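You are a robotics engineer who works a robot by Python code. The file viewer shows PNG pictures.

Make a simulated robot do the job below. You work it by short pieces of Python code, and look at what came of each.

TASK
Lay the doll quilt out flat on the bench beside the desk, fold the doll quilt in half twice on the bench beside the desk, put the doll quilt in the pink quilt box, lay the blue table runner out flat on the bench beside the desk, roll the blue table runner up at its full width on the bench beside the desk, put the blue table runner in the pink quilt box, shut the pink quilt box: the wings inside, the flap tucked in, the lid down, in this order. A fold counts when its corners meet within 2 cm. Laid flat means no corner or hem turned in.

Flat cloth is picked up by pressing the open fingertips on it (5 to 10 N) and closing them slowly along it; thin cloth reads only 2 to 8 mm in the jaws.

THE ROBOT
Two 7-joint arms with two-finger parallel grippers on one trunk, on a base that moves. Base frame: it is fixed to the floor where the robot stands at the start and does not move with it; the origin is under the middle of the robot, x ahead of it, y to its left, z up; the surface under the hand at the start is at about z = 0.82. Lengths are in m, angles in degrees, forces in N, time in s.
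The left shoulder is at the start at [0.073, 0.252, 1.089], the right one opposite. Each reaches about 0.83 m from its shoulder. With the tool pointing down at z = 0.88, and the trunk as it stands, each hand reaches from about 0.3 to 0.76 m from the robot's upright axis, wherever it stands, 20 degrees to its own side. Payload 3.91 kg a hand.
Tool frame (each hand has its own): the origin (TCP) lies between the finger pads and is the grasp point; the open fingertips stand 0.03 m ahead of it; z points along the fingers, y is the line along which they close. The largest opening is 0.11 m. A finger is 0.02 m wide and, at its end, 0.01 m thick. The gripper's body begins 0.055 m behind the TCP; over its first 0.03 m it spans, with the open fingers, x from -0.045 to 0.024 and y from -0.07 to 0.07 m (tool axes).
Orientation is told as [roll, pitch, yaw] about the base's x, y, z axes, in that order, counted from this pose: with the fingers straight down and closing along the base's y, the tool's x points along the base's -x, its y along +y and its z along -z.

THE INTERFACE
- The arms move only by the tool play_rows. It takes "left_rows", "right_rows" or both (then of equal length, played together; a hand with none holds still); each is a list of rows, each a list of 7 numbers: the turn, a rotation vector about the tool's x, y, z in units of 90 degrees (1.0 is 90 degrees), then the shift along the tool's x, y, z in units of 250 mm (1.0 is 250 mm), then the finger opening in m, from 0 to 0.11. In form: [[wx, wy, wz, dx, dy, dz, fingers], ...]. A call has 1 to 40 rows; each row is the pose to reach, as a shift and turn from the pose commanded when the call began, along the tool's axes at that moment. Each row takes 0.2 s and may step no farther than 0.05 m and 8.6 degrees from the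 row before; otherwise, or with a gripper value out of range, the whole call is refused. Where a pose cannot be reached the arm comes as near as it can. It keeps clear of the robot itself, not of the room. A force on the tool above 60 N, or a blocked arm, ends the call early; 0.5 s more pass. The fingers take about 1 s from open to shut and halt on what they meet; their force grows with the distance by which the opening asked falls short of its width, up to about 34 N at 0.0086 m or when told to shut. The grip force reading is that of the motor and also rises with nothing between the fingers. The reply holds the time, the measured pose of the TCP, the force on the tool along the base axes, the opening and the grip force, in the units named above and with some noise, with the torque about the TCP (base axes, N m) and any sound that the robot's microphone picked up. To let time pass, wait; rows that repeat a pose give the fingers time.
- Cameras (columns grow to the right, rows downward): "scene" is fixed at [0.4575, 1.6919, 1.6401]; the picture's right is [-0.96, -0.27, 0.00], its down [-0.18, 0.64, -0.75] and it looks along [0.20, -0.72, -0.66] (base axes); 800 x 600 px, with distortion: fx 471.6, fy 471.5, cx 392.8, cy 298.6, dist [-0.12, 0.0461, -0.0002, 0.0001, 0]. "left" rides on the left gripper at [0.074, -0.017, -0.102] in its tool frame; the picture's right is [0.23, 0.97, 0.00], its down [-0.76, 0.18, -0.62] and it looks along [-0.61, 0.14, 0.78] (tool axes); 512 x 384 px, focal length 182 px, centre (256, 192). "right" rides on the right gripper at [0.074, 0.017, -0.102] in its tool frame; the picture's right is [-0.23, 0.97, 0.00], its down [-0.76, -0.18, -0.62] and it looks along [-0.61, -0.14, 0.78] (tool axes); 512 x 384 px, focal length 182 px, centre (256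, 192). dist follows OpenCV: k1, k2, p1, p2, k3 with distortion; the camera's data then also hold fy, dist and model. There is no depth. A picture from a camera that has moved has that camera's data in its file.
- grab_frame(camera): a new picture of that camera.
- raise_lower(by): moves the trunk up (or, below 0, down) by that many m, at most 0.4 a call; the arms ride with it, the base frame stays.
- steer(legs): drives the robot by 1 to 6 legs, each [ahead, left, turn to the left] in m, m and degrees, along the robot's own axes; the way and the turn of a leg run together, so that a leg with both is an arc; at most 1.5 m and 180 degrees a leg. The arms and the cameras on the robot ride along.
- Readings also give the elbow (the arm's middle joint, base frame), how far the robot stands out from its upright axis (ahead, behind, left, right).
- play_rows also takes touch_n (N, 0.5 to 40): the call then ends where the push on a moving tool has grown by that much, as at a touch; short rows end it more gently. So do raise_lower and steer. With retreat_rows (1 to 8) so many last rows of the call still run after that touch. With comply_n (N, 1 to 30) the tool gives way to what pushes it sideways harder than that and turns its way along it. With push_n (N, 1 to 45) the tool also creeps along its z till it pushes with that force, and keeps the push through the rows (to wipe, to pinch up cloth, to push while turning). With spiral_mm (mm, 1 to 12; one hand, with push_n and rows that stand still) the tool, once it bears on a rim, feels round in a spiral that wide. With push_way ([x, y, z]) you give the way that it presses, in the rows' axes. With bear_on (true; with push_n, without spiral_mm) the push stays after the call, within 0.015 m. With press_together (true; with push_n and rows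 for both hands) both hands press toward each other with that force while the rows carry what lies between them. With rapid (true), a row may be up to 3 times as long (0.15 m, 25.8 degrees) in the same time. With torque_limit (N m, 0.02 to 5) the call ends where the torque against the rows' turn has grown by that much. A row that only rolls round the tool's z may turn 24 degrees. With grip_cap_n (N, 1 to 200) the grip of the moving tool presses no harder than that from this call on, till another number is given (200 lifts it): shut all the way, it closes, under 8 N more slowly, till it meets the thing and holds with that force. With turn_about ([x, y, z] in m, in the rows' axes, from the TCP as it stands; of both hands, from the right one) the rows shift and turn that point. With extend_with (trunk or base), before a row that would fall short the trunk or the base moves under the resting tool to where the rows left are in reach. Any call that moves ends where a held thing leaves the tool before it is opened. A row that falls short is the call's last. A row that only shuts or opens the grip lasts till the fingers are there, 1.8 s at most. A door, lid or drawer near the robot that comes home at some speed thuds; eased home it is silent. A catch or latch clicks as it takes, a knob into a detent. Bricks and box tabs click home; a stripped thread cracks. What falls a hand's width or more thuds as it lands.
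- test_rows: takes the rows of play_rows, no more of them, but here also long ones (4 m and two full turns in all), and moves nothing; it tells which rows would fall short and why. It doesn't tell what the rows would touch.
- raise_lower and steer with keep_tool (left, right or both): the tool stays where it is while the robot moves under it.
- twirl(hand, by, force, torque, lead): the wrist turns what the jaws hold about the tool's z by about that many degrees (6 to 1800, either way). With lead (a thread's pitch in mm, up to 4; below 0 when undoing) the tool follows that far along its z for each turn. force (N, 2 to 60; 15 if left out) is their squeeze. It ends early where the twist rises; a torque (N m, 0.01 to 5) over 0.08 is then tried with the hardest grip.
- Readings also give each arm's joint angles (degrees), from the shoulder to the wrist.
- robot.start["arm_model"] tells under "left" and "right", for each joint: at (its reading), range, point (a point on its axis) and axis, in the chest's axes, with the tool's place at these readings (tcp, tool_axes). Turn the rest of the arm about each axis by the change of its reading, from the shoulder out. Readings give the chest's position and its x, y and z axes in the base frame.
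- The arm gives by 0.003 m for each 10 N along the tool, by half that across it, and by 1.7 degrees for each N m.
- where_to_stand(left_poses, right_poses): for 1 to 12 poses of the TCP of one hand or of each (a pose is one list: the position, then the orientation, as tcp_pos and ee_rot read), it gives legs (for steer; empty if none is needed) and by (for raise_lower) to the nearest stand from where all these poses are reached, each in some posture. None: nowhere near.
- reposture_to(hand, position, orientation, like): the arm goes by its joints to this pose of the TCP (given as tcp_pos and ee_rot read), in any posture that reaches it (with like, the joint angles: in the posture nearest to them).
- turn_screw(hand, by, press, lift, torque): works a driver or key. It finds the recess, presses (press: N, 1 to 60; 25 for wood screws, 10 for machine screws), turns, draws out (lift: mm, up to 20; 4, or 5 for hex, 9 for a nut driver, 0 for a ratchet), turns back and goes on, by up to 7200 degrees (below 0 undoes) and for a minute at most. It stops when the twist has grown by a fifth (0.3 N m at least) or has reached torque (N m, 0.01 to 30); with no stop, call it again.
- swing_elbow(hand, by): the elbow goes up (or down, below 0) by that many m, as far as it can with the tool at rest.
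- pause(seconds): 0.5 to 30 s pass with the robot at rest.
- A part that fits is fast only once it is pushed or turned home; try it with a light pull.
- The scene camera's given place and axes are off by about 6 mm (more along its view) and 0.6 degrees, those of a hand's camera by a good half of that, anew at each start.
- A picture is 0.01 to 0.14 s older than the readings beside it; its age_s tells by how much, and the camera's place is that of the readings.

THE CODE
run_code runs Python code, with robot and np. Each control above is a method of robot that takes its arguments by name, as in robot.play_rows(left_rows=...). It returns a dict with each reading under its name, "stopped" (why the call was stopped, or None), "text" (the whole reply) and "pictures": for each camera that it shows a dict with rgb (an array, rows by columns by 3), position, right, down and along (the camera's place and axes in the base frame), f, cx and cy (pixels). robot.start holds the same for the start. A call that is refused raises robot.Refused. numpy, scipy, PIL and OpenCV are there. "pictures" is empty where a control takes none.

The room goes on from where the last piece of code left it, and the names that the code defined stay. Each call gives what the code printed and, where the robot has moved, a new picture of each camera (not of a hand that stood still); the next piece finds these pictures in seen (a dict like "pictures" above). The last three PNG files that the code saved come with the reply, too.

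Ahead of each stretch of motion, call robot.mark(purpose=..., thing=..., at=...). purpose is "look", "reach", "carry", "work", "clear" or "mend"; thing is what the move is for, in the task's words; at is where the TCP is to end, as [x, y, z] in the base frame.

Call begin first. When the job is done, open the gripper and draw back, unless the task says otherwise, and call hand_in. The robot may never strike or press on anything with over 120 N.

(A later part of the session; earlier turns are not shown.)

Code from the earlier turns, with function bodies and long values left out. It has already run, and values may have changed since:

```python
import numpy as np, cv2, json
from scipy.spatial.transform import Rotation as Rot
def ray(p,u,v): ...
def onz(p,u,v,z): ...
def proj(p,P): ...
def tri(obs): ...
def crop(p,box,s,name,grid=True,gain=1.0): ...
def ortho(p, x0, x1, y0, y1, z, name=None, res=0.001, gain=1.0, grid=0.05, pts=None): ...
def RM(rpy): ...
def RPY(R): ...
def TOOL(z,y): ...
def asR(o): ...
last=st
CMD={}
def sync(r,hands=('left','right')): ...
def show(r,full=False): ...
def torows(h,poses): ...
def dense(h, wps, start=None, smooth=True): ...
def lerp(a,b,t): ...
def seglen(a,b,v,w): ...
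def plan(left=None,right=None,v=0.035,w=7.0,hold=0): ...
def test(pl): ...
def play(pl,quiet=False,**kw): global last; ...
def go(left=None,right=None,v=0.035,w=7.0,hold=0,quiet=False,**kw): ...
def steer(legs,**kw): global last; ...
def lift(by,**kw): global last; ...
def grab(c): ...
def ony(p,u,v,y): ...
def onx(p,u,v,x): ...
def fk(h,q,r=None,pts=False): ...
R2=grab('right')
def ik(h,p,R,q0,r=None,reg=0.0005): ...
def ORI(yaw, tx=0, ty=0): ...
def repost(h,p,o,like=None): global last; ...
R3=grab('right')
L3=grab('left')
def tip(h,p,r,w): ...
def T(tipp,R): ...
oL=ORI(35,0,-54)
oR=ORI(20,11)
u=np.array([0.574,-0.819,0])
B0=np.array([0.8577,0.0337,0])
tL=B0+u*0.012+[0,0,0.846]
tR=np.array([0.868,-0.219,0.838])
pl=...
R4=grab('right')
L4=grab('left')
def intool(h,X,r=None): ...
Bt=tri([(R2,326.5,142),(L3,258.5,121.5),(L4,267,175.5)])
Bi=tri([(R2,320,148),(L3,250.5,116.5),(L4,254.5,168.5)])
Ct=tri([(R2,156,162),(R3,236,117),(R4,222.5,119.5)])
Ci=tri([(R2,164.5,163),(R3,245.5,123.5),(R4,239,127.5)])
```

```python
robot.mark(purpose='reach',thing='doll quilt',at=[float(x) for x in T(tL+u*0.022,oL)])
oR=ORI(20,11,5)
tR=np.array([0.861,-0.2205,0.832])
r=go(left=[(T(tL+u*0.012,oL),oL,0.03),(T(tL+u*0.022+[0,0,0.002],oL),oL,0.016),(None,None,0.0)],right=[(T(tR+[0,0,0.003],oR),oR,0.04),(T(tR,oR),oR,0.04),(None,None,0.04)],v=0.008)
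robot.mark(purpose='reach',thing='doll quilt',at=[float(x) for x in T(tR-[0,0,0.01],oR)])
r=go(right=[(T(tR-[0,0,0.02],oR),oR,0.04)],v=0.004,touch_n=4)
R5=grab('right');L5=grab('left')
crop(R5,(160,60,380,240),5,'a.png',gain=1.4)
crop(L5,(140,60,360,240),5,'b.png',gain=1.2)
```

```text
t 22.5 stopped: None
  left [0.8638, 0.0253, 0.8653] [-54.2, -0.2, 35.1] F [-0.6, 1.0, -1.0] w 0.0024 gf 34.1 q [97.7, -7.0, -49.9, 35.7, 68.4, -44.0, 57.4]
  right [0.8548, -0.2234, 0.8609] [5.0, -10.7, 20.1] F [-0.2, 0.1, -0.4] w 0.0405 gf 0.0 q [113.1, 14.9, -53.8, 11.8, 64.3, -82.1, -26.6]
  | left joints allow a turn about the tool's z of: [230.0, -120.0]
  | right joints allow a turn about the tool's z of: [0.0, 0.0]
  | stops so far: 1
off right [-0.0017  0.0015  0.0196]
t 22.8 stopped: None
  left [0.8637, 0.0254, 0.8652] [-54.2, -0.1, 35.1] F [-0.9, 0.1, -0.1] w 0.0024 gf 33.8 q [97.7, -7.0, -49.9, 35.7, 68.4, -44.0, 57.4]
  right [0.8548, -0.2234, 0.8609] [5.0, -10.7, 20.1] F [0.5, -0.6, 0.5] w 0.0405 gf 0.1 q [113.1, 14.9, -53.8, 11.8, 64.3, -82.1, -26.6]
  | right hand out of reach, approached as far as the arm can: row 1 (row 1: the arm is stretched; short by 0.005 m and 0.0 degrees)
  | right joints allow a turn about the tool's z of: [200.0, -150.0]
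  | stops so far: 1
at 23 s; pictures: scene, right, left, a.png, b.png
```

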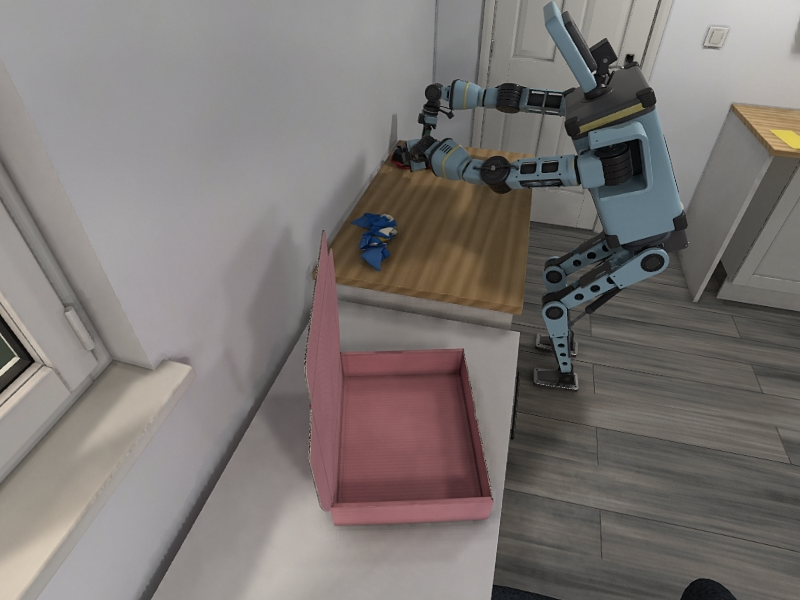

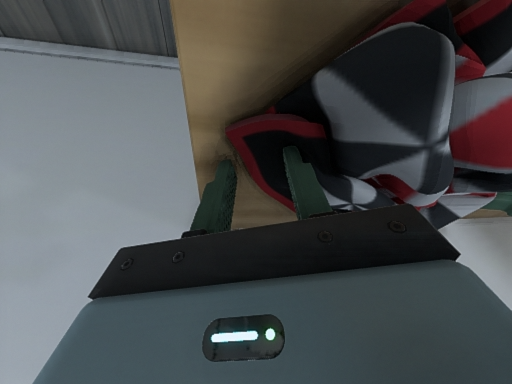

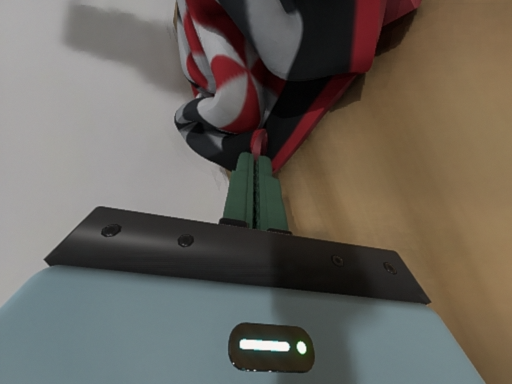

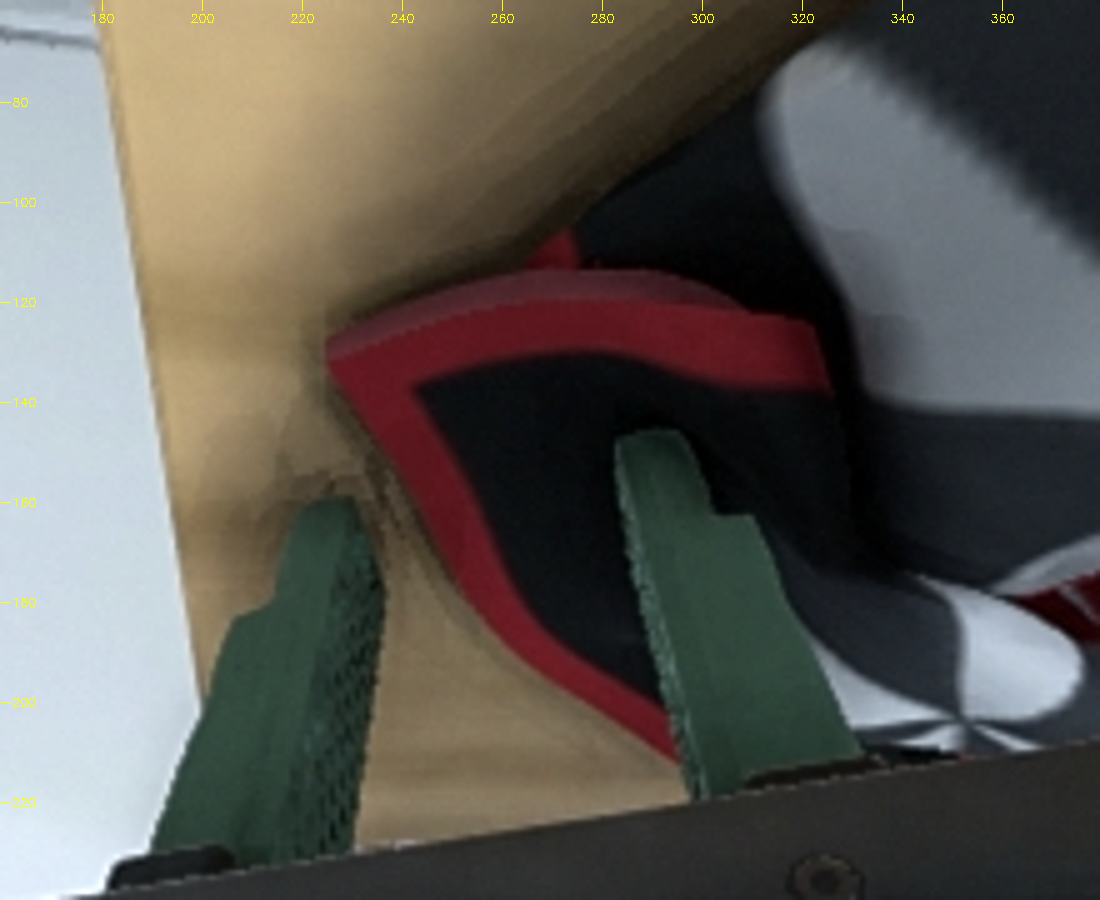

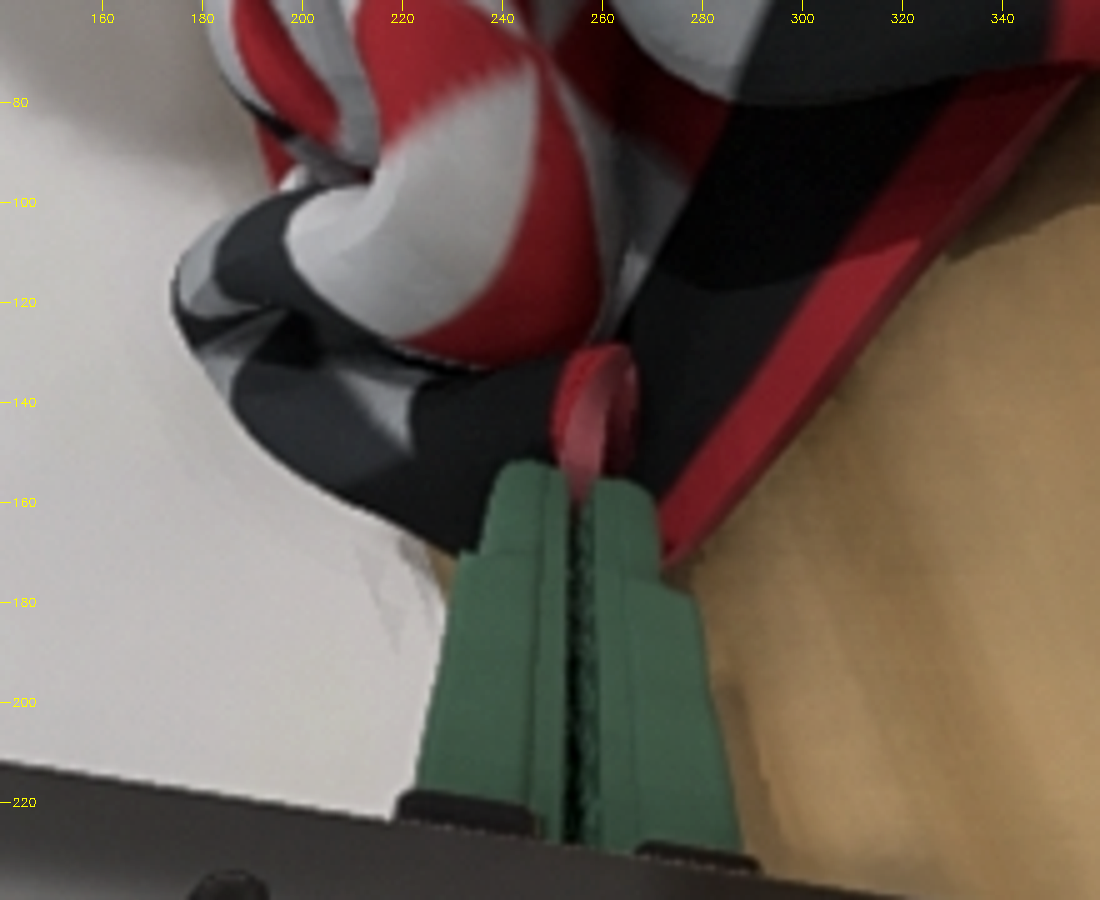

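```python
oR=ORI(20,17,4)
tR=np.array([0.859,-0.2205,0.830])
pl=plan(right=[(T(tR,oR),oR,0.04),(T(tR-[0,0,0.018],oR),oR,0.04)],v=0.004)
rr=test(pl)
if 'every row' in rr['text']:
    r=play(pl,touch_n=4)
    print('tip z',np.array(r['right_tcp_pos'])+0.03*RM(r['right_ee_rot'])[:,2])
    R5=grab('right');crop(R5,(160,60,380,240),5,'a.png',gain=1.4)
```

```text
N 7 every row is in reach
t 24.5 stopped: stopped in row 6 (right hand): the force on the tool changed by as much as was asked; the commanded pose now lies on the row's line, as far along as the tool got
  left [0.8635, 0.0254, 0.8652] [-54.2, -0.2, 35.0] F [0.3, -0.5, 0.6] w 0.0025 gf 33.4 q [98.0, -6.7, -50.1, 36.7, 68.0, -44.4, 58.3]
  right [0.8496, -0.2273, 0.8555] [4.3, -17.1, 19.7] F [-0.2, 0.4, 0.9] w 0.0405 gf 0.1 q [105.0, 27.7, -55.9, 40.4, 68.7, -80.1, -13.7]
  | right joints allow a turn about the tool's z of: [190.0, -160.0]
  | stops so far: 1
  | stopped in row 6 (right hand): the force on the tool changed by as much as was asked; the commanded pose now lies on the row's line, as far along as the tool got
tip z [ 0.8571 -0.2222  0.8269]
at 25 s; pictures: scene, right, a.png
```

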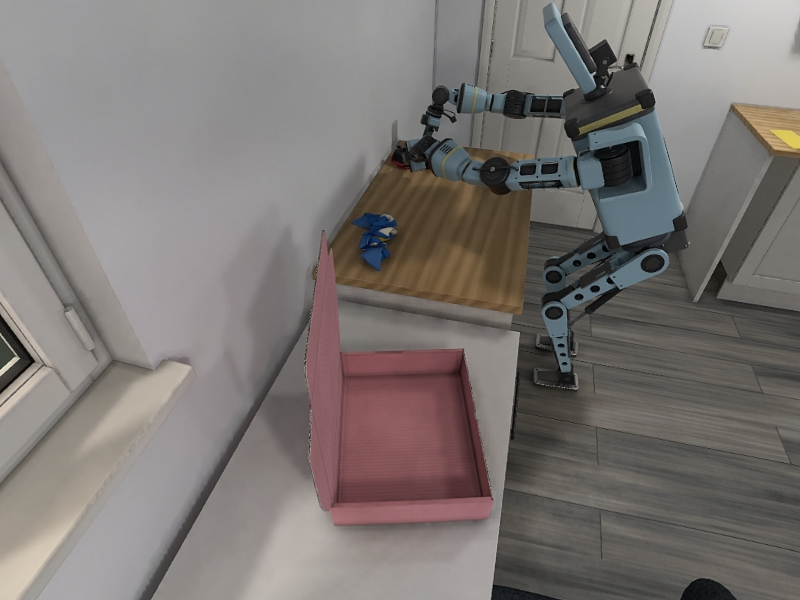

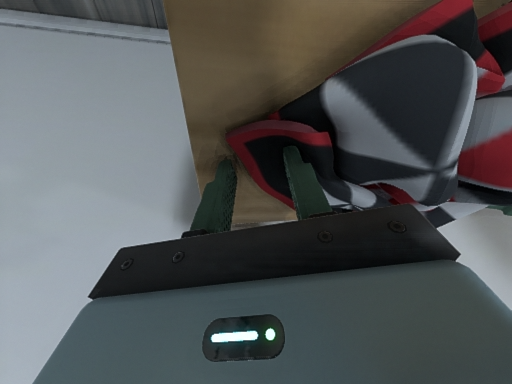

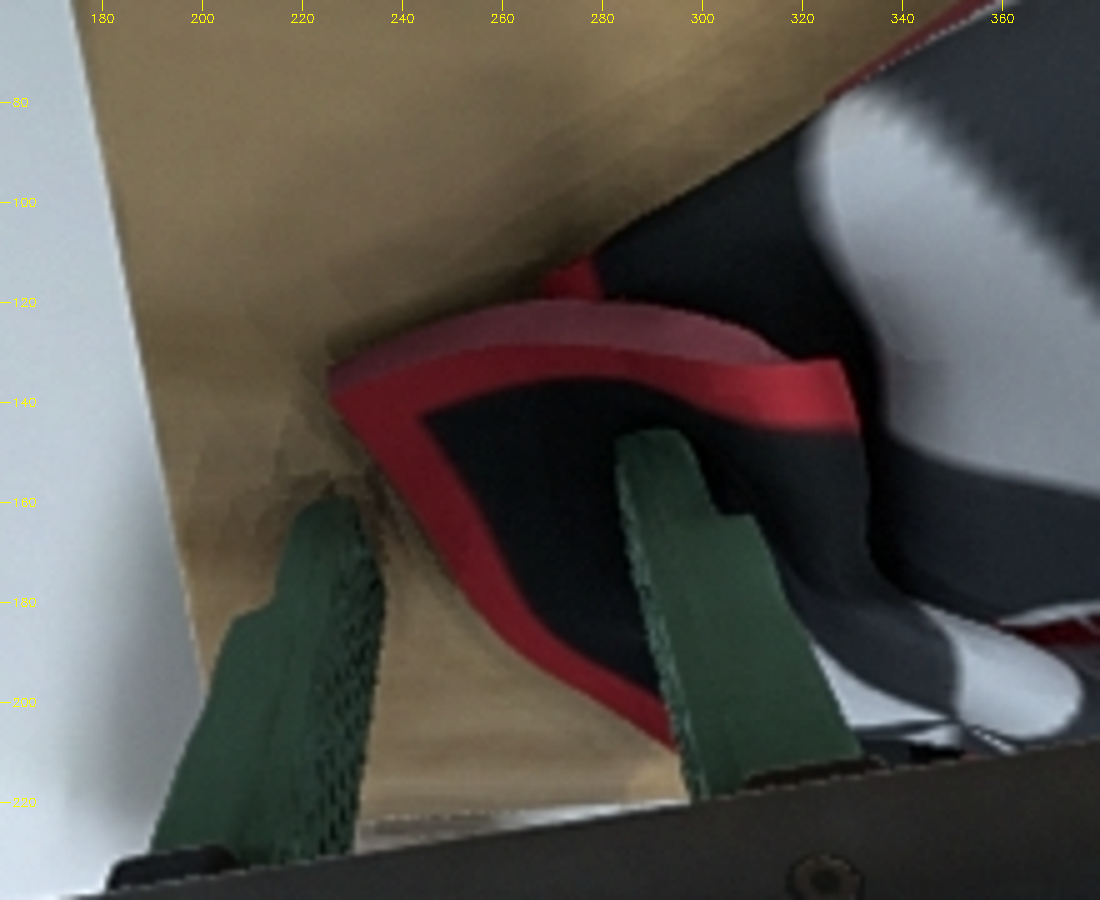

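```python
def pinch(hands,n=7,push=6,pre=2,**kw):
    pl={}
    for h in hands:
        p,R,g=CMD[h]
        pl[h]=[(p,R,g)]*pre+[(p,R,g*(1-(k+1)/n)) for k in range(n)]+[(p,R,0.0)]
    return play(pl,push_n=push,**kw)
r=pinch(['right'])
print('tip z',np.array(r['right_tcp_pos'])+0.03*RM(r['right_ee_rot'])[:,2])
R5=grab('right');crop(R5,(160,60,380,240),5,'a.png',gain=1.4)
```

```text
t 28.7 stopped: None
  left [0.8633, 0.0256, 0.8655] [-54.2, -0.2, 35.0] F [0.1, 0.5, 0.1] w 0.0023 gf 33.6 q [98.0, -6.7, -50.1, 36.6, 68.0, -44.5, 58.3]
  right [0.8528, -0.2264, 0.854] [4.1, -17.5, 20.1] F [-0.4, 0.8, 5.4] w 0.0039 gf 34.2 q [104.8, 27.4, -55.7, 40.2, 68.4, -79.6, -14.1]
  | right joints allow a turn about the tool's z of: [190.0, -160.0]
  | stops so far: 1
tip z [ 0.8605 -0.2213  0.8255]
at 29 s; pictures: scene, right, a.png
```

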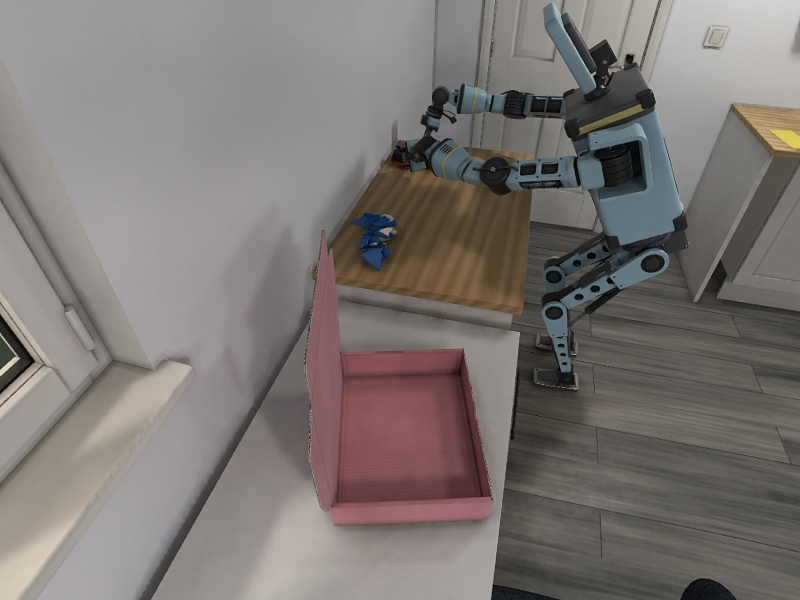

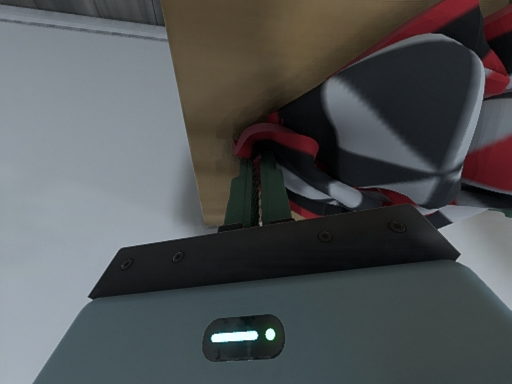

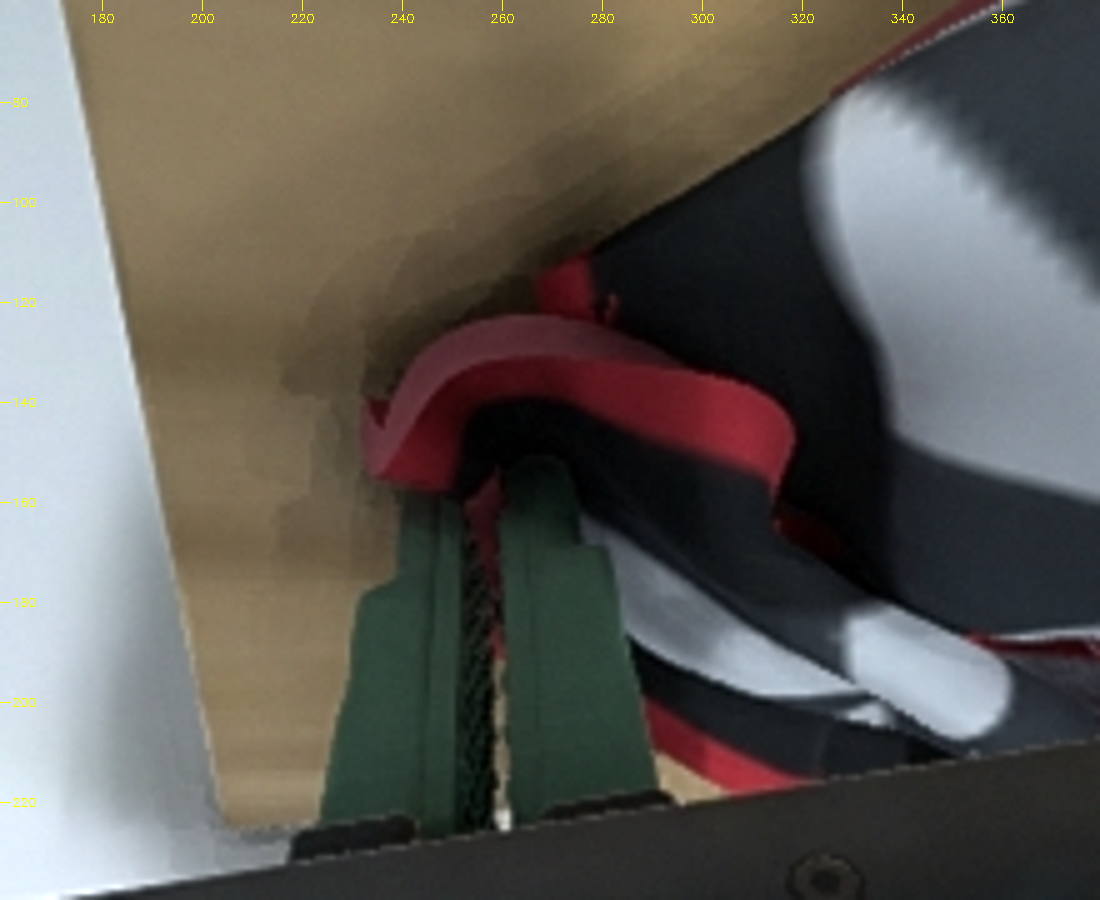

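```python
def LEAN(yaw,fx=0,fy=0):
    # turn by yaw, then lean the tip toward +x by fx and toward +y by fy degrees
    return Rot.from_rotvec([fy,-fx,0],degrees=True).as_matrix()@RM([0,0,yaw])
pl=plan(left=[([0.84,0.04,0.93],LEAN(20,32,-38)),([0.72,0.17,1.10],LEAN(-15,35,-25)),([0.62,0.27,1.27],LEAN(-40,45,-20))],
        right=[([0.835,-0.215,0.92],LEAN(30,18,8)),([0.72,-0.12,1.10],LEAN(55,30,15)),([0.62,-0.05,1.27],LEAN(70,45,20))],v=[0.02,0.03,0.03])
rr=test(pl)
if 'every row' in rr['text']:
    robot.mark(purpose='carry',thing='doll quilt',at=[0.62,0.27,1.27])
    r=play(pl)
    S6=grab('scene');crop(S6,(380,0,620,260),4,'a.png',gain=1.4)
```

```text
N 21 every row is in reach
t 31.0 stopped: stopped in row 10 (left hand): the held thing left the tool; the commanded pose is now the measured one
  left [0.787, 0.0967, 1.0047] [-37.9, -28.3, 14.5] F [1.3, -0.2, -0.6] w 0.0 gf 27.0 q [105.8, 14.3, -58.2, 82.0, 58.7, -69.9, 63.2]
  right [0.7849, -0.1751, 0.9954] [-7.8, -24.5, 42.3] F [0.4, -0.3, -0.9] w 0.0039 gf 33.9 q [107.1, 41.2, -52.8, 82.0, 70.2, -90.4, -7.7]
  | left joints allow a turn about the tool's z of: [240.0, -140.0]
  | right joints allow a turn about the tool's z of: [200.0, -160.0]
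  | stops so far: 1
  | stopped in row 10 (left hand): the held thing left the tool; the commanded pose is now the measured one
at 31 s; pictures: scene, right, left, a.png
```

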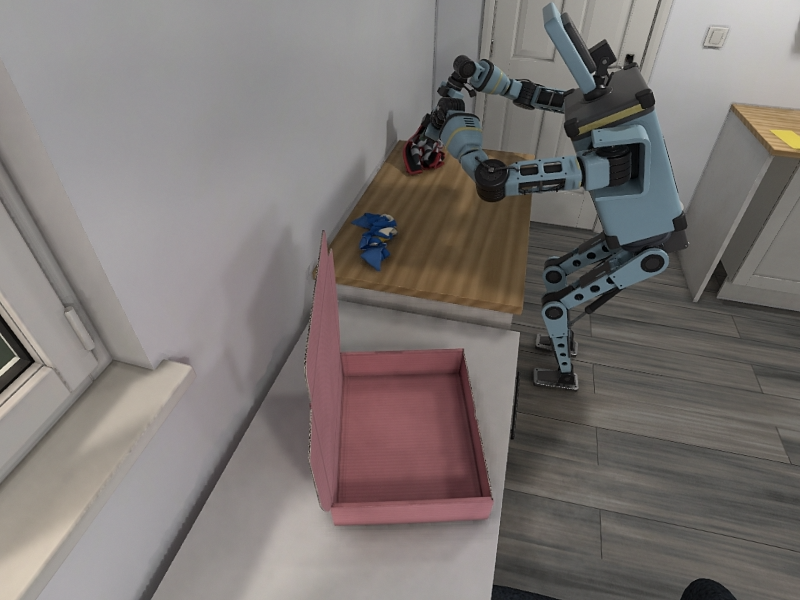

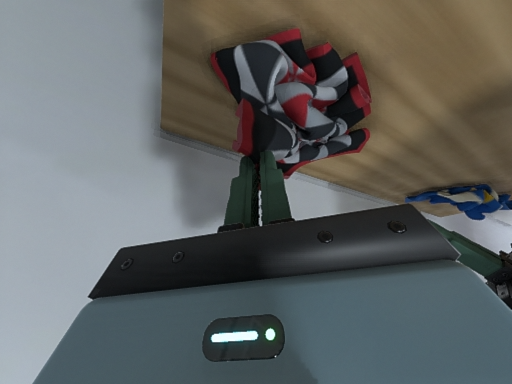

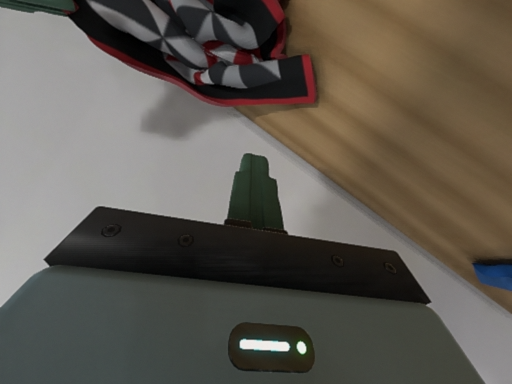

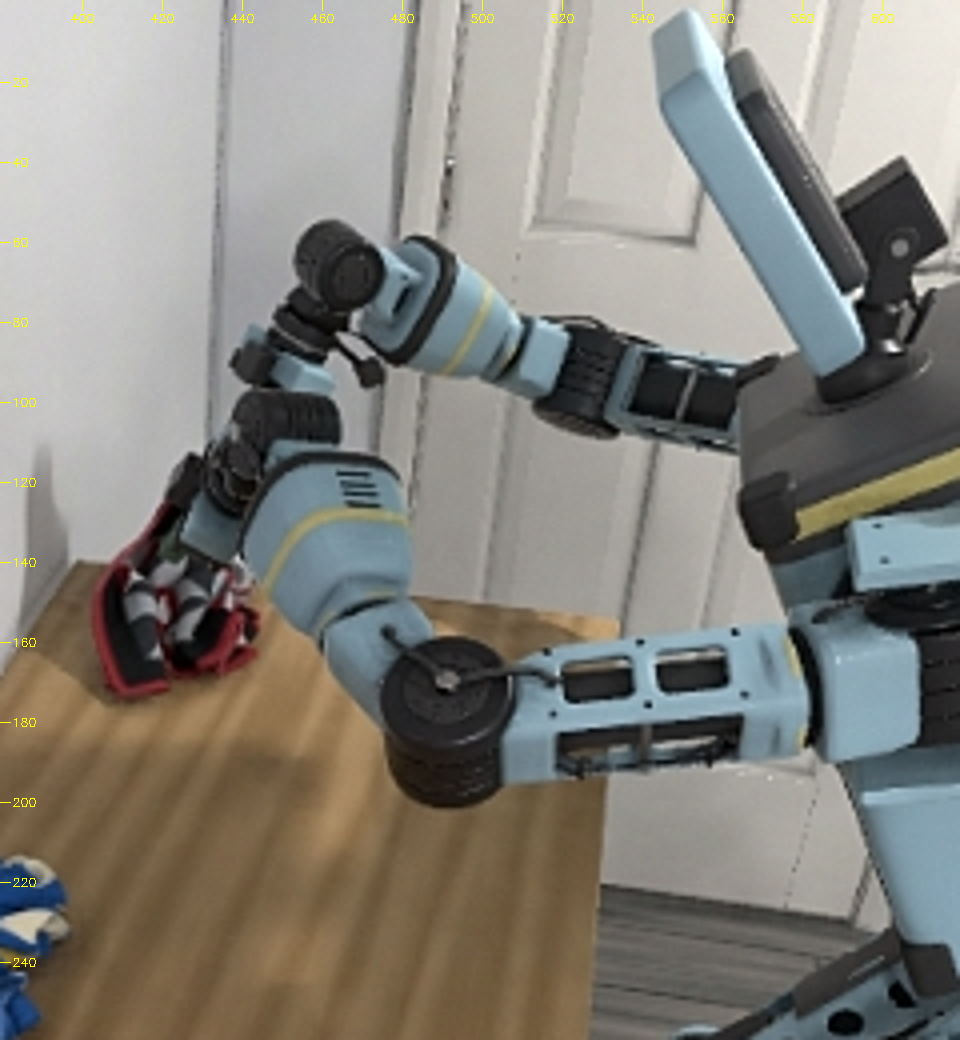

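```python
R6=grab('right');L6=grab('left')
crop(R6,(190,15,400,200),5,'a.png',gain=1.4)
crop(L6,(40,0,340,130),4,'b.png',gain=1.4)
print(tri([(R6,370,133),(L6,317,101)]),onz(L6,317,101,0.824),onz(R6,370,133,0.824))
```

```text
(array([0.8283, 0.0687, 0.8233]), [0.0179, 0.0179]) [0.8504 0.0692 0.824 ] [0.8081 0.0525 0.824 ]
at 31 s; pictures: a.png, b.png
```

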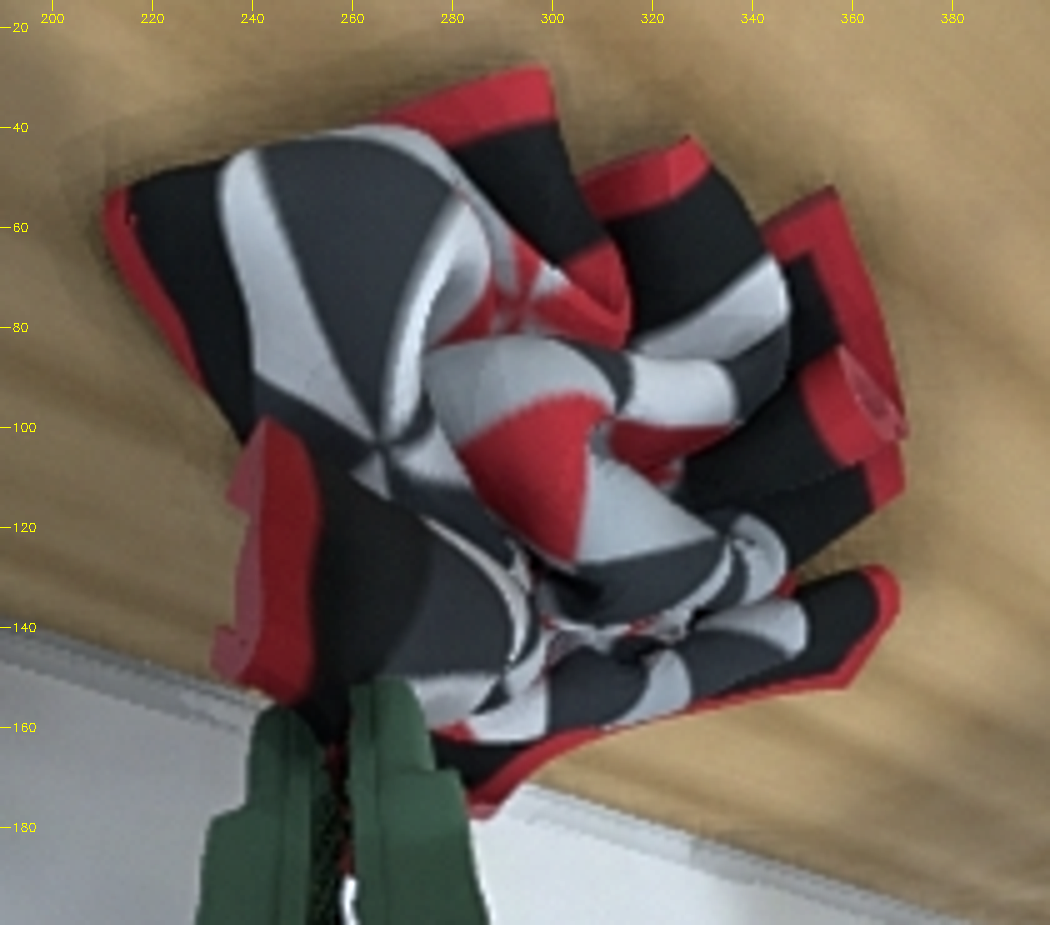

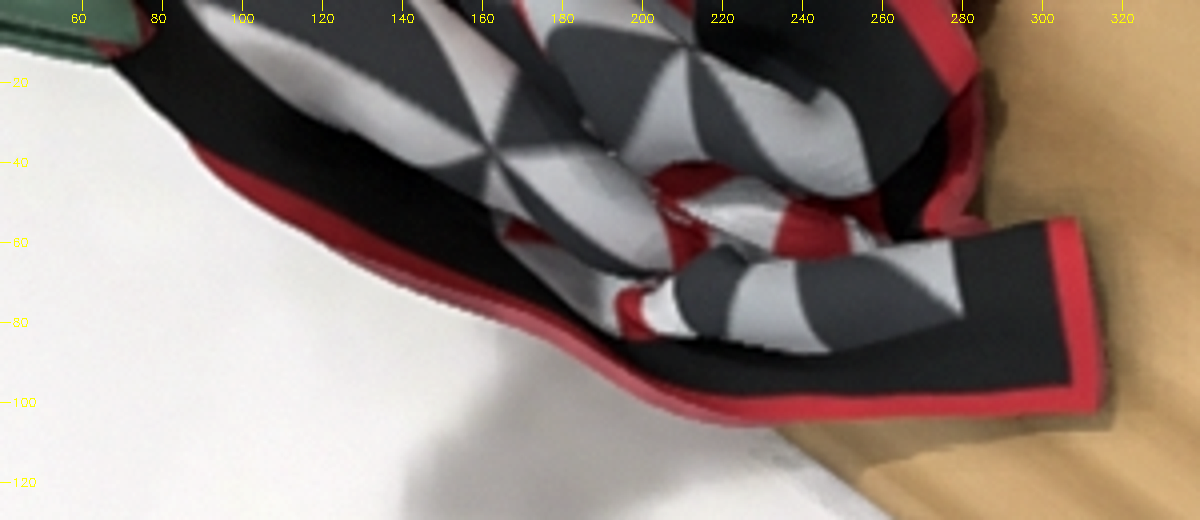

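```python
print('B',tri([(R6,359,151.5),(L6,315,102)]))
print('Bi',tri([(R6,356.5,147),(L6,307,95.5)]))
print('fold',tri([(R6,366,128),(L6,306,54)]))
print('tri tip',tri([(R6,350.5,144.5),(L6,280,78.5)]))
ortho(L6,0.72,0.98,-0.1,0.14,0.826,'a.png',res=0.00025,gain=1.4,grid=0.02)
for yaw,tx in((-20,28),(-10,30),(0,32),(-27,27)):
    print(yaw,tx,ik('left',T([0.835,0.035,0.82],ORI(yaw,tx)),ORI(yaw,tx),last['left_joint angles']))
```

```text
B (array([0.8443, 0.0696, 0.8333]), [0.0011, 0.0011])
Bi (array([0.8405, 0.0559, 0.8333]), [0.0032, 0.0032])
fold (array([0.8036, 0.0326, 0.8279]), [0.0014, 0.0014])
tri tip (array([0.8284, 0.0195, 0.8509]), [0.0027, 0.0027])
-20 28 (array([106.8,  -9.4, -73.6,  41.6,  52.9, -67.2,  31.3]), 0.0)
-10 30 (array([106.9, -10.6, -75.8,  42.5,  47.8, -68.7,  44.9]), 0.0)
0 32 (array([107.1, -13.4, -77.4,  40.2,  43.2, -70.7,  56.7]), 0.0)
-27 27 (array([106.8,  -9.1, -71.9,  40.1,  56.2, -66.6,  21.4]), 0.0)
at 31 s; pictures: a.png
```

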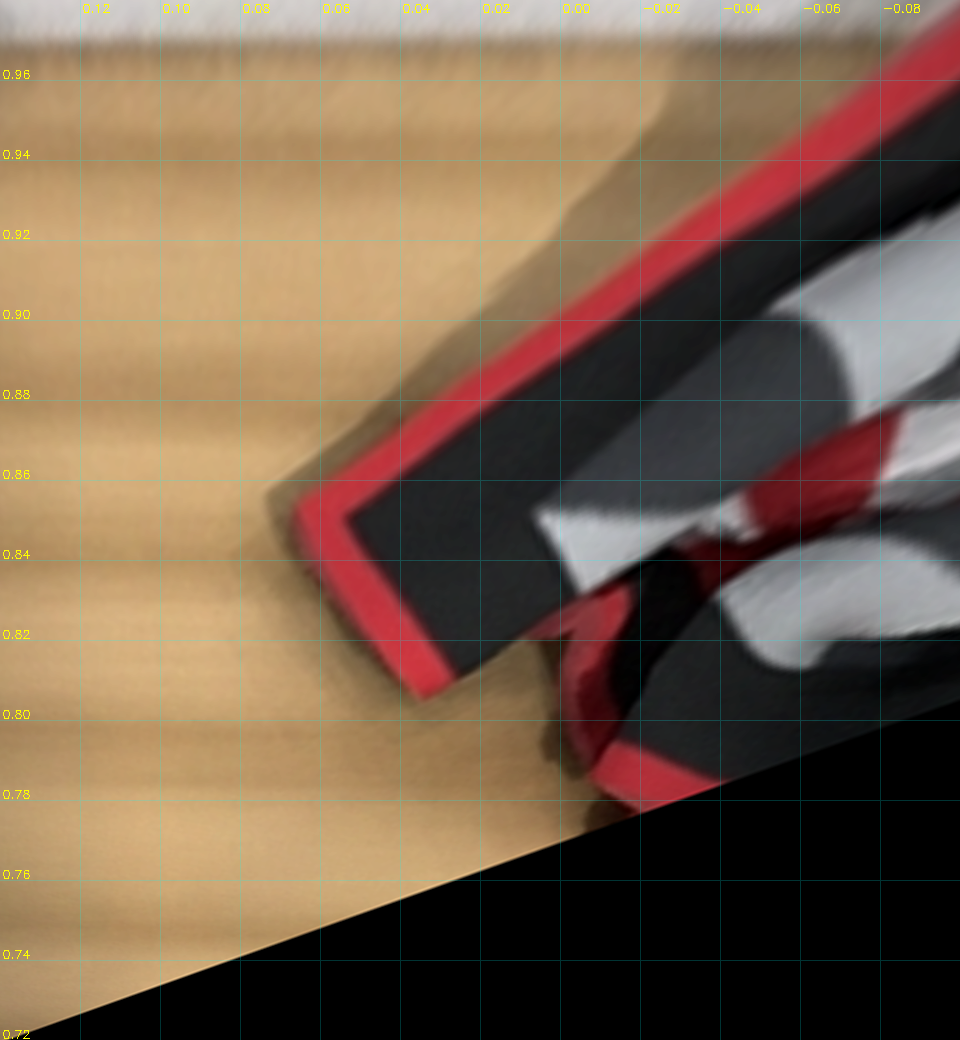

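```python
oL=ORI(-8,30);tL=np.array([0.850,0.042,0.85])
pl=plan(left=[(T(tL+[-0.01,0.012,0.04],oL),oL,0.044),(T(tL+[0,0,0.005],oL),oL,0.044)],v=[0.03,0.015])
rr=test(pl)
if 'every row' in rr['text']:
    robot.mark(purpose='mend',thing='doll quilt',at=[float(x) for x in T(tL-[0,0,0.02],oL)])
    r=play(pl)
    L7=grab('left');crop(L7,(140,60,360,240),5,'b.png',gain=1.4)
```

```text
N 8 every row is in reach
t 33.4 stopped: None
  left [0.8341, 0.0451, 0.8804] [0.1, -30.1, -8.1] F [0.8, -0.5, 0.5] w 0.0443 gf 0.0 q [110.5, -12.3, -73.6, 37.2, 49.4, -70.0, 42.4]
  right [0.7832, -0.1743, 0.9973] [-7.9, -24.5, 42.2] F [0.8, -0.2, 0.0] w 0.0039 gf 34.3 q [107.1, 41.2, -52.9, 81.9, 70.2, -90.4, -7.7]
  | left joints allow a turn about the tool's z of: [220.0, -140.0]
  | stops so far: 1
at 33 s; pictures: scene, left, b.png
```

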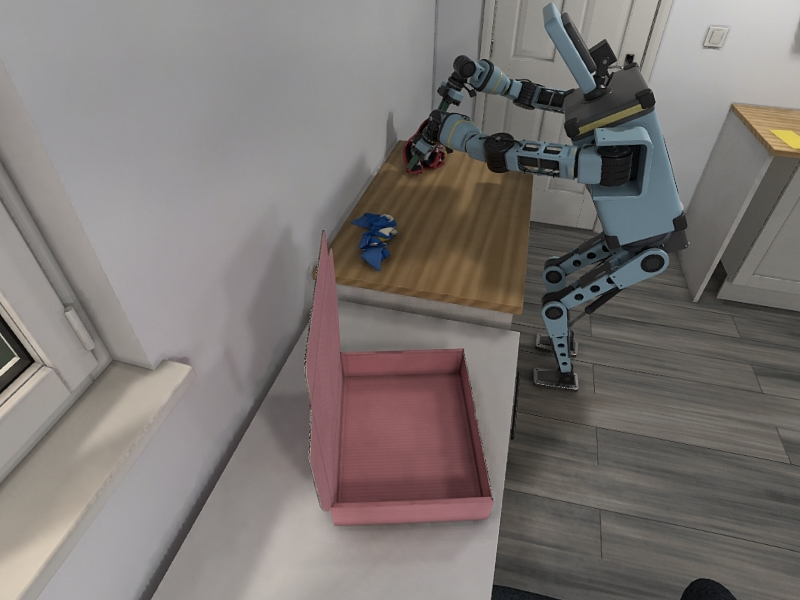

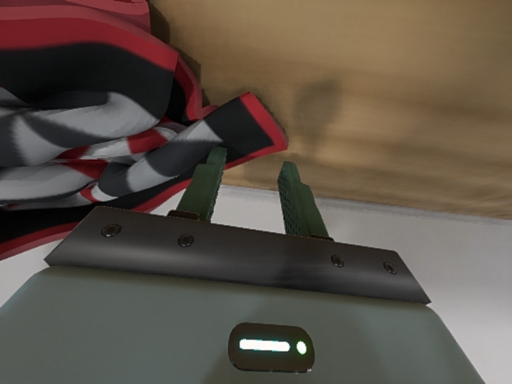

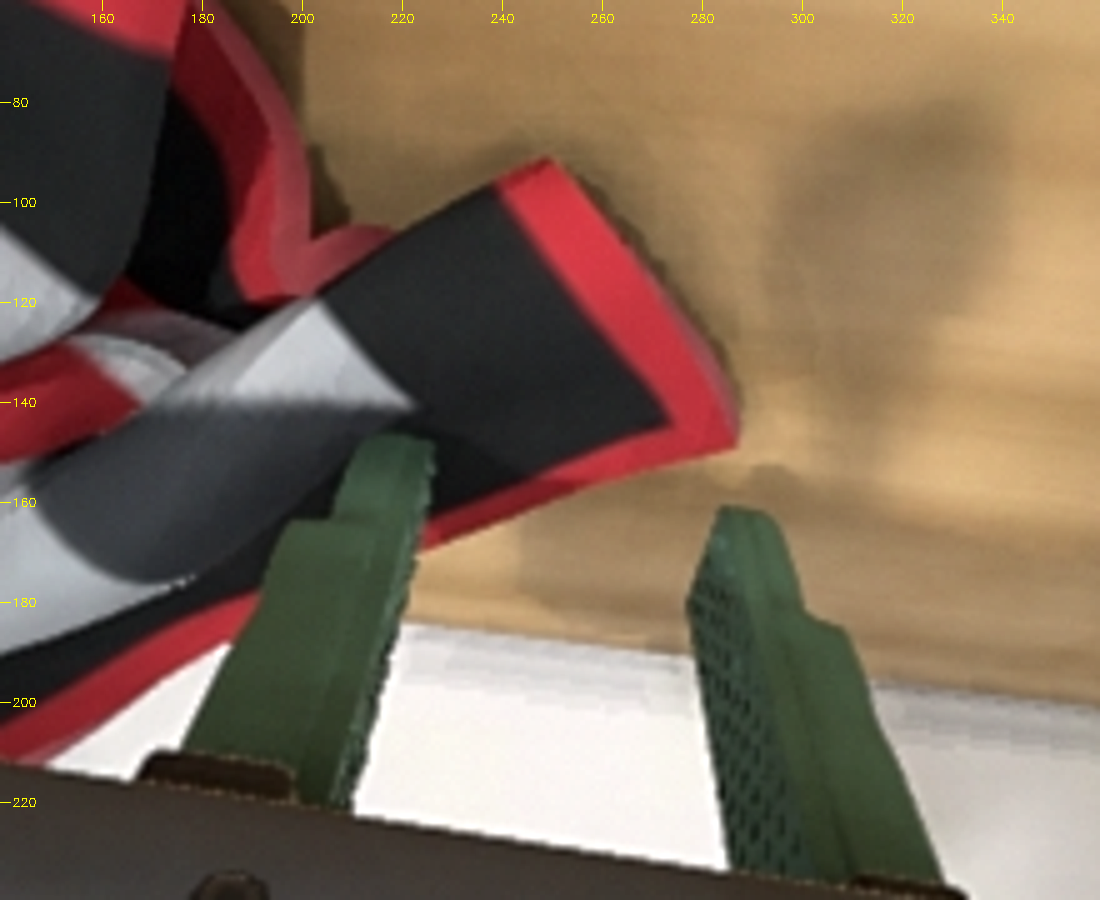

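```python
print('B',tri([(R6,359,151.5),(L6,315,102),(L7,287,149)]))
print('Bi',tri([(R6,356.5,147),(L6,307,95.5),(L7,273.5,144.5)]))
print('tri tip',tri([(R6,350.5,144.5),(L6,280,78.5),(L7,223,141)]))
print('fold',tri([(L6,308,54),(L7,249,91.5)]))
P=np.array(last['left_tcp_pos']);R=RM(last['left_ee_rot'])
print([P+R@[sx*0.01,sy*0.024,0.03] for sy in(-1,1) for sx in(1,-1)])
```

```text
B (array([0.8444, 0.0691, 0.8352]), [0.0024, 0.0008, 0.0025])
Bi (array([0.8408, 0.0562, 0.835 ]), [0.0045, 0.0019, 0.0027])
tri tip (array([0.8283, 0.0193, 0.8508]), [0.0025, 0.0029, 0.0005])
fold (array([0.805 , 0.0342, 0.8262]), [0.0001, 0.0001])
[array([0.8371, 0.0205, 0.8494]), array([0.8542, 0.018 , 0.8594]), array([0.8438, 0.068 , 0.8495]), array([0.8609, 0.0656, 0.8595])]
at 33 s; pictures: none, as the robot has not moved
```

```python
tL=np.array([0.852,0.038,0.84])
r=go(left=[(T(tL,oL),oL,0.044),(T(tL-[0,0,0.022],oL),oL,0.044)],v=[0.008,0.004],touch_n=4)
print('tip z',np.array(r['left_tcp_pos'])+0.03*RM(r['left_ee_rot'])[:,2])
L7=grab('left');crop(L7,(140,60,360,240),5,'a.png',gain=1.4)
if r['stopped']:
    pw=RM(r['left_ee_rot']).T@[0,0,-1.]
    r=pinch(['left'],push_way=[float(x) for x in pw])
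    L8=grab('left');crop(L8,(140,60,360,240),5,'b.png',gain=1.4)
```

```text
t 35.4 stopped: stopped in row 6 (left hand): the force on the tool changed by as much as was asked; the commanded pose now lies on the row's line, as far along as the tool got
  left [0.835, 0.0412, 0.8603] [-0.2, -30.2, -8.2] F [1.1, 0.2, 3.3] w 0.0439 gf 0.1 q [109.0, -14.5, -73.5, 32.7, 48.4, -67.0, 41.2]
  right [0.7829, -0.1742, 0.9974] [-7.9, -24.5, 42.2] F [1.0, 0.6, 0.3] w 0.0039 gf 33.8 q [107.1, 41.2, -52.9, 81.9, 70.2, -90.4, -7.7]
  | left joints allow a turn about the tool's z of: [210.0, -130.0]
  | stops so far: 1
  | stopped in row 6 (left hand): the force on the tool changed by as much as was asked; the commanded pose now lies on the row's line, as far along as the tool got
tip z [0.8499 0.0389 0.8344]
t 43.4 stopped: None
  left [0.8353, 0.0404, 0.8584] [-0.1, -30.2, -8.3] F [-0.7, -0.9, 4.8] w 0.0083 gf 7.4 q [108.8, -14.7, -73.4, 32.5, 48.3, -66.7, 40.8]
  right [0.7827, -0.174, 0.9985] [-7.9, -24.6, 42.2] F [-0.6, 1.2, -0.9] w 0.0039 gf 34.0 q [107.1, 41.2, -52.9, 81.9, 70.2, -90.4, -7.7]
  | left joints allow a turn about the tool's z of: [210.0, -130.0]
  | stops so far: 1
at 43 s; pictures: scene, left, a.png, b.png
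```

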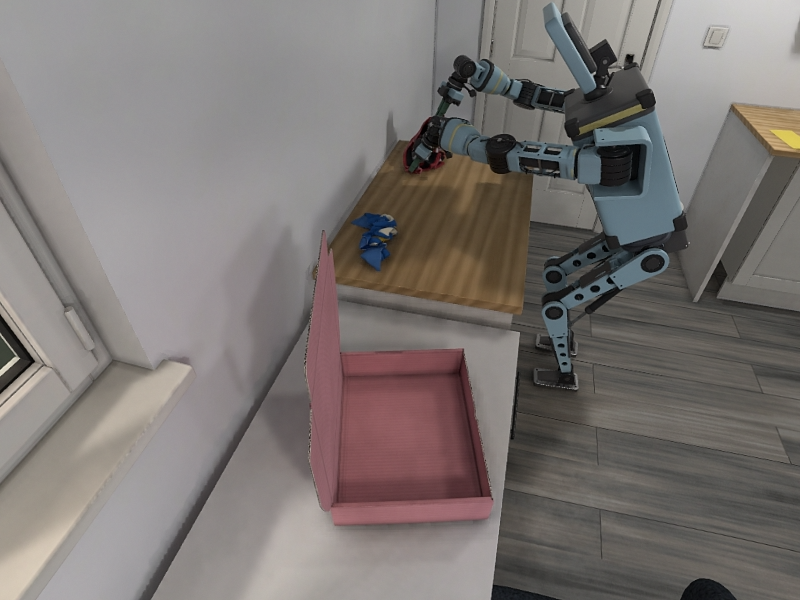

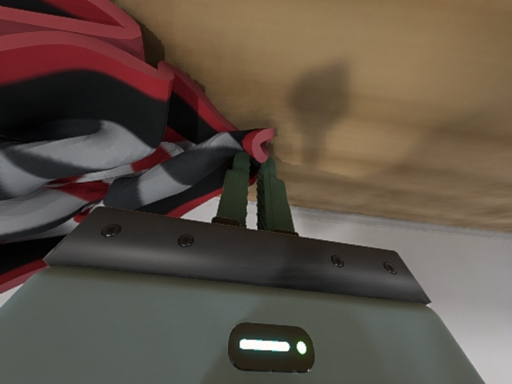

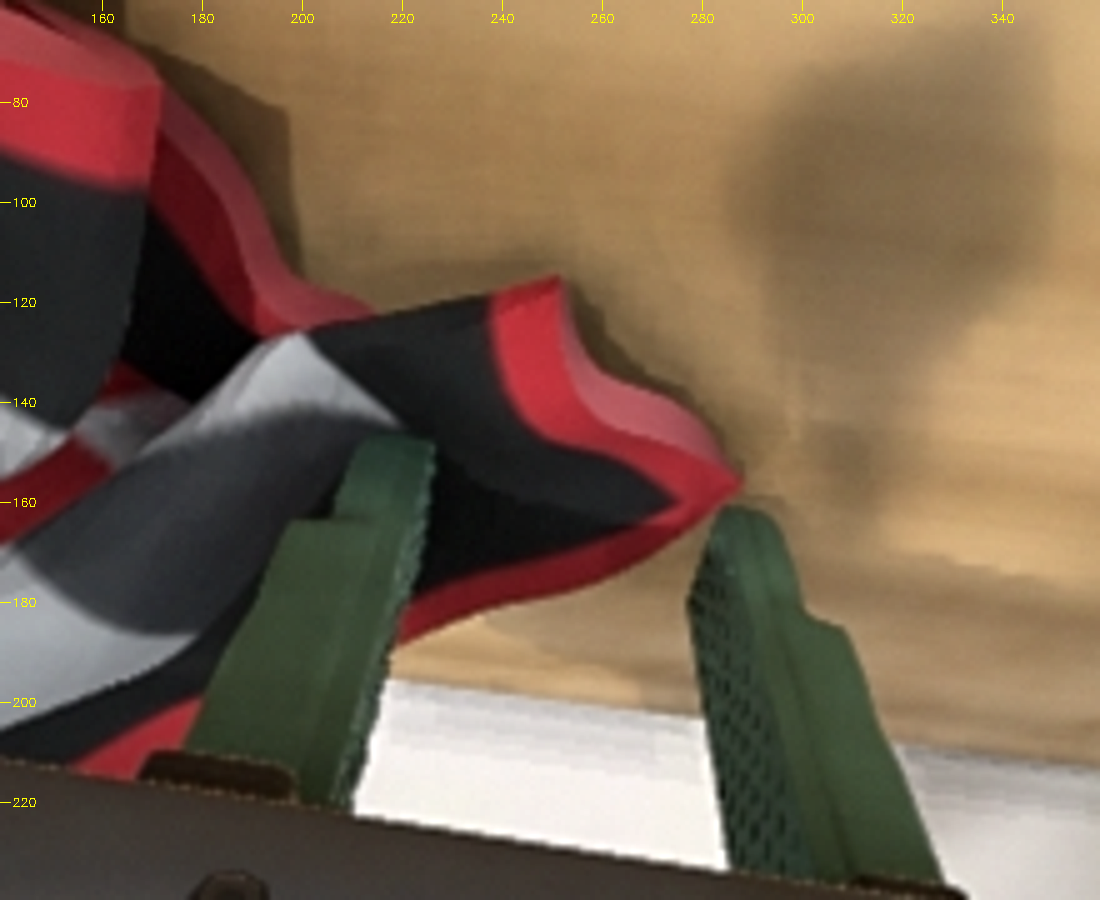

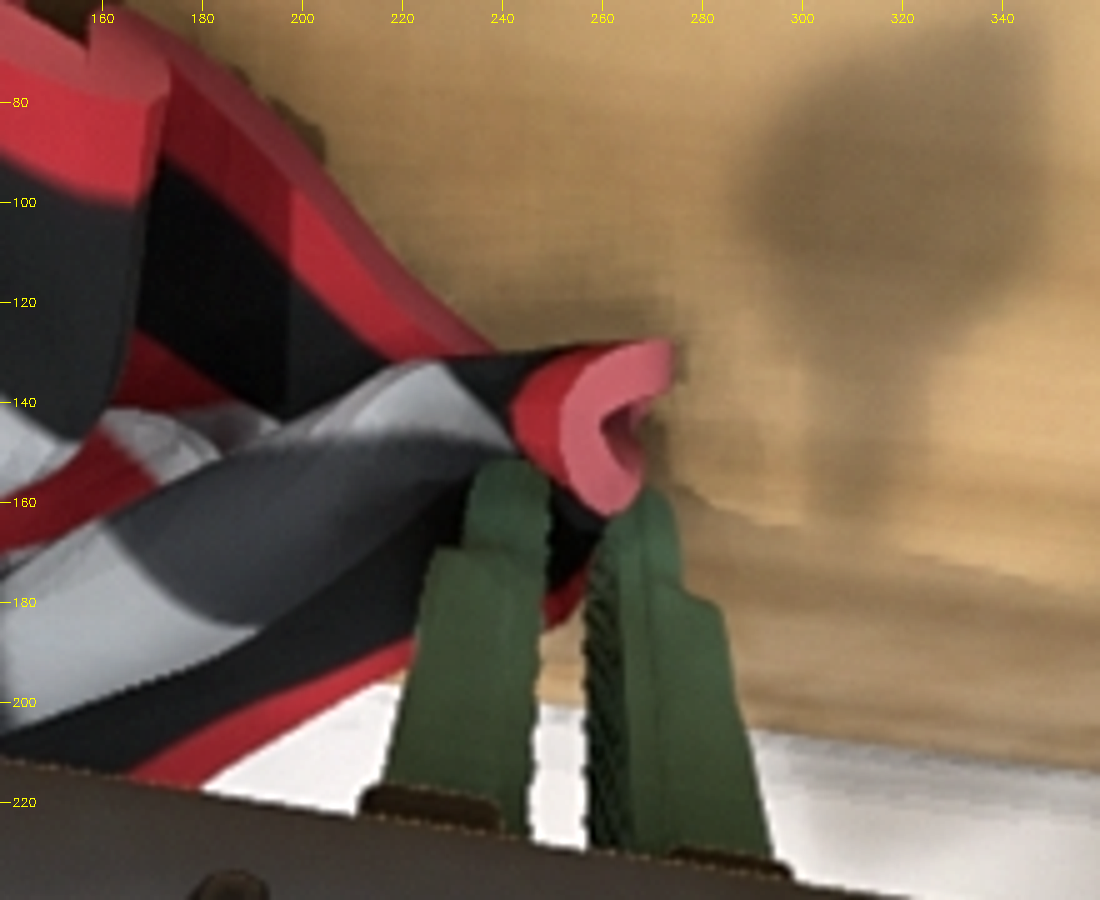

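```python
r=robot.pause(seconds=0.5);last=r;show(r)
L8=grab('left');crop(L8,(200,100,320,220),9,'b.png',gain=1.6)
R8=grab('right');crop(R8,(290,60,450,220),7,'a.png',gain=1.6)
```

```text
t 43.9 stopped: None
  left [0.8353, 0.0404, 0.8584] [-0.1, -30.2, -8.3] F [-1.3, -0.8, 5.8] w 0.0083 gf 7.7 q [108.8, -14.7, -73.4, 32.5, 48.3, -66.7, 40.8]
  right [0.7827, -0.174, 0.9985] [-7.9, -24.6, 42.2] F [-0.1, 0.1, -0.8] w 0.0039 gf 33.7 q [107.1, 41.2, -52.9, 81.9, 70.2, -90.4, -7.7]
  | stops so far: 1
at 44 s; pictures: scene, b.png, a.png
```

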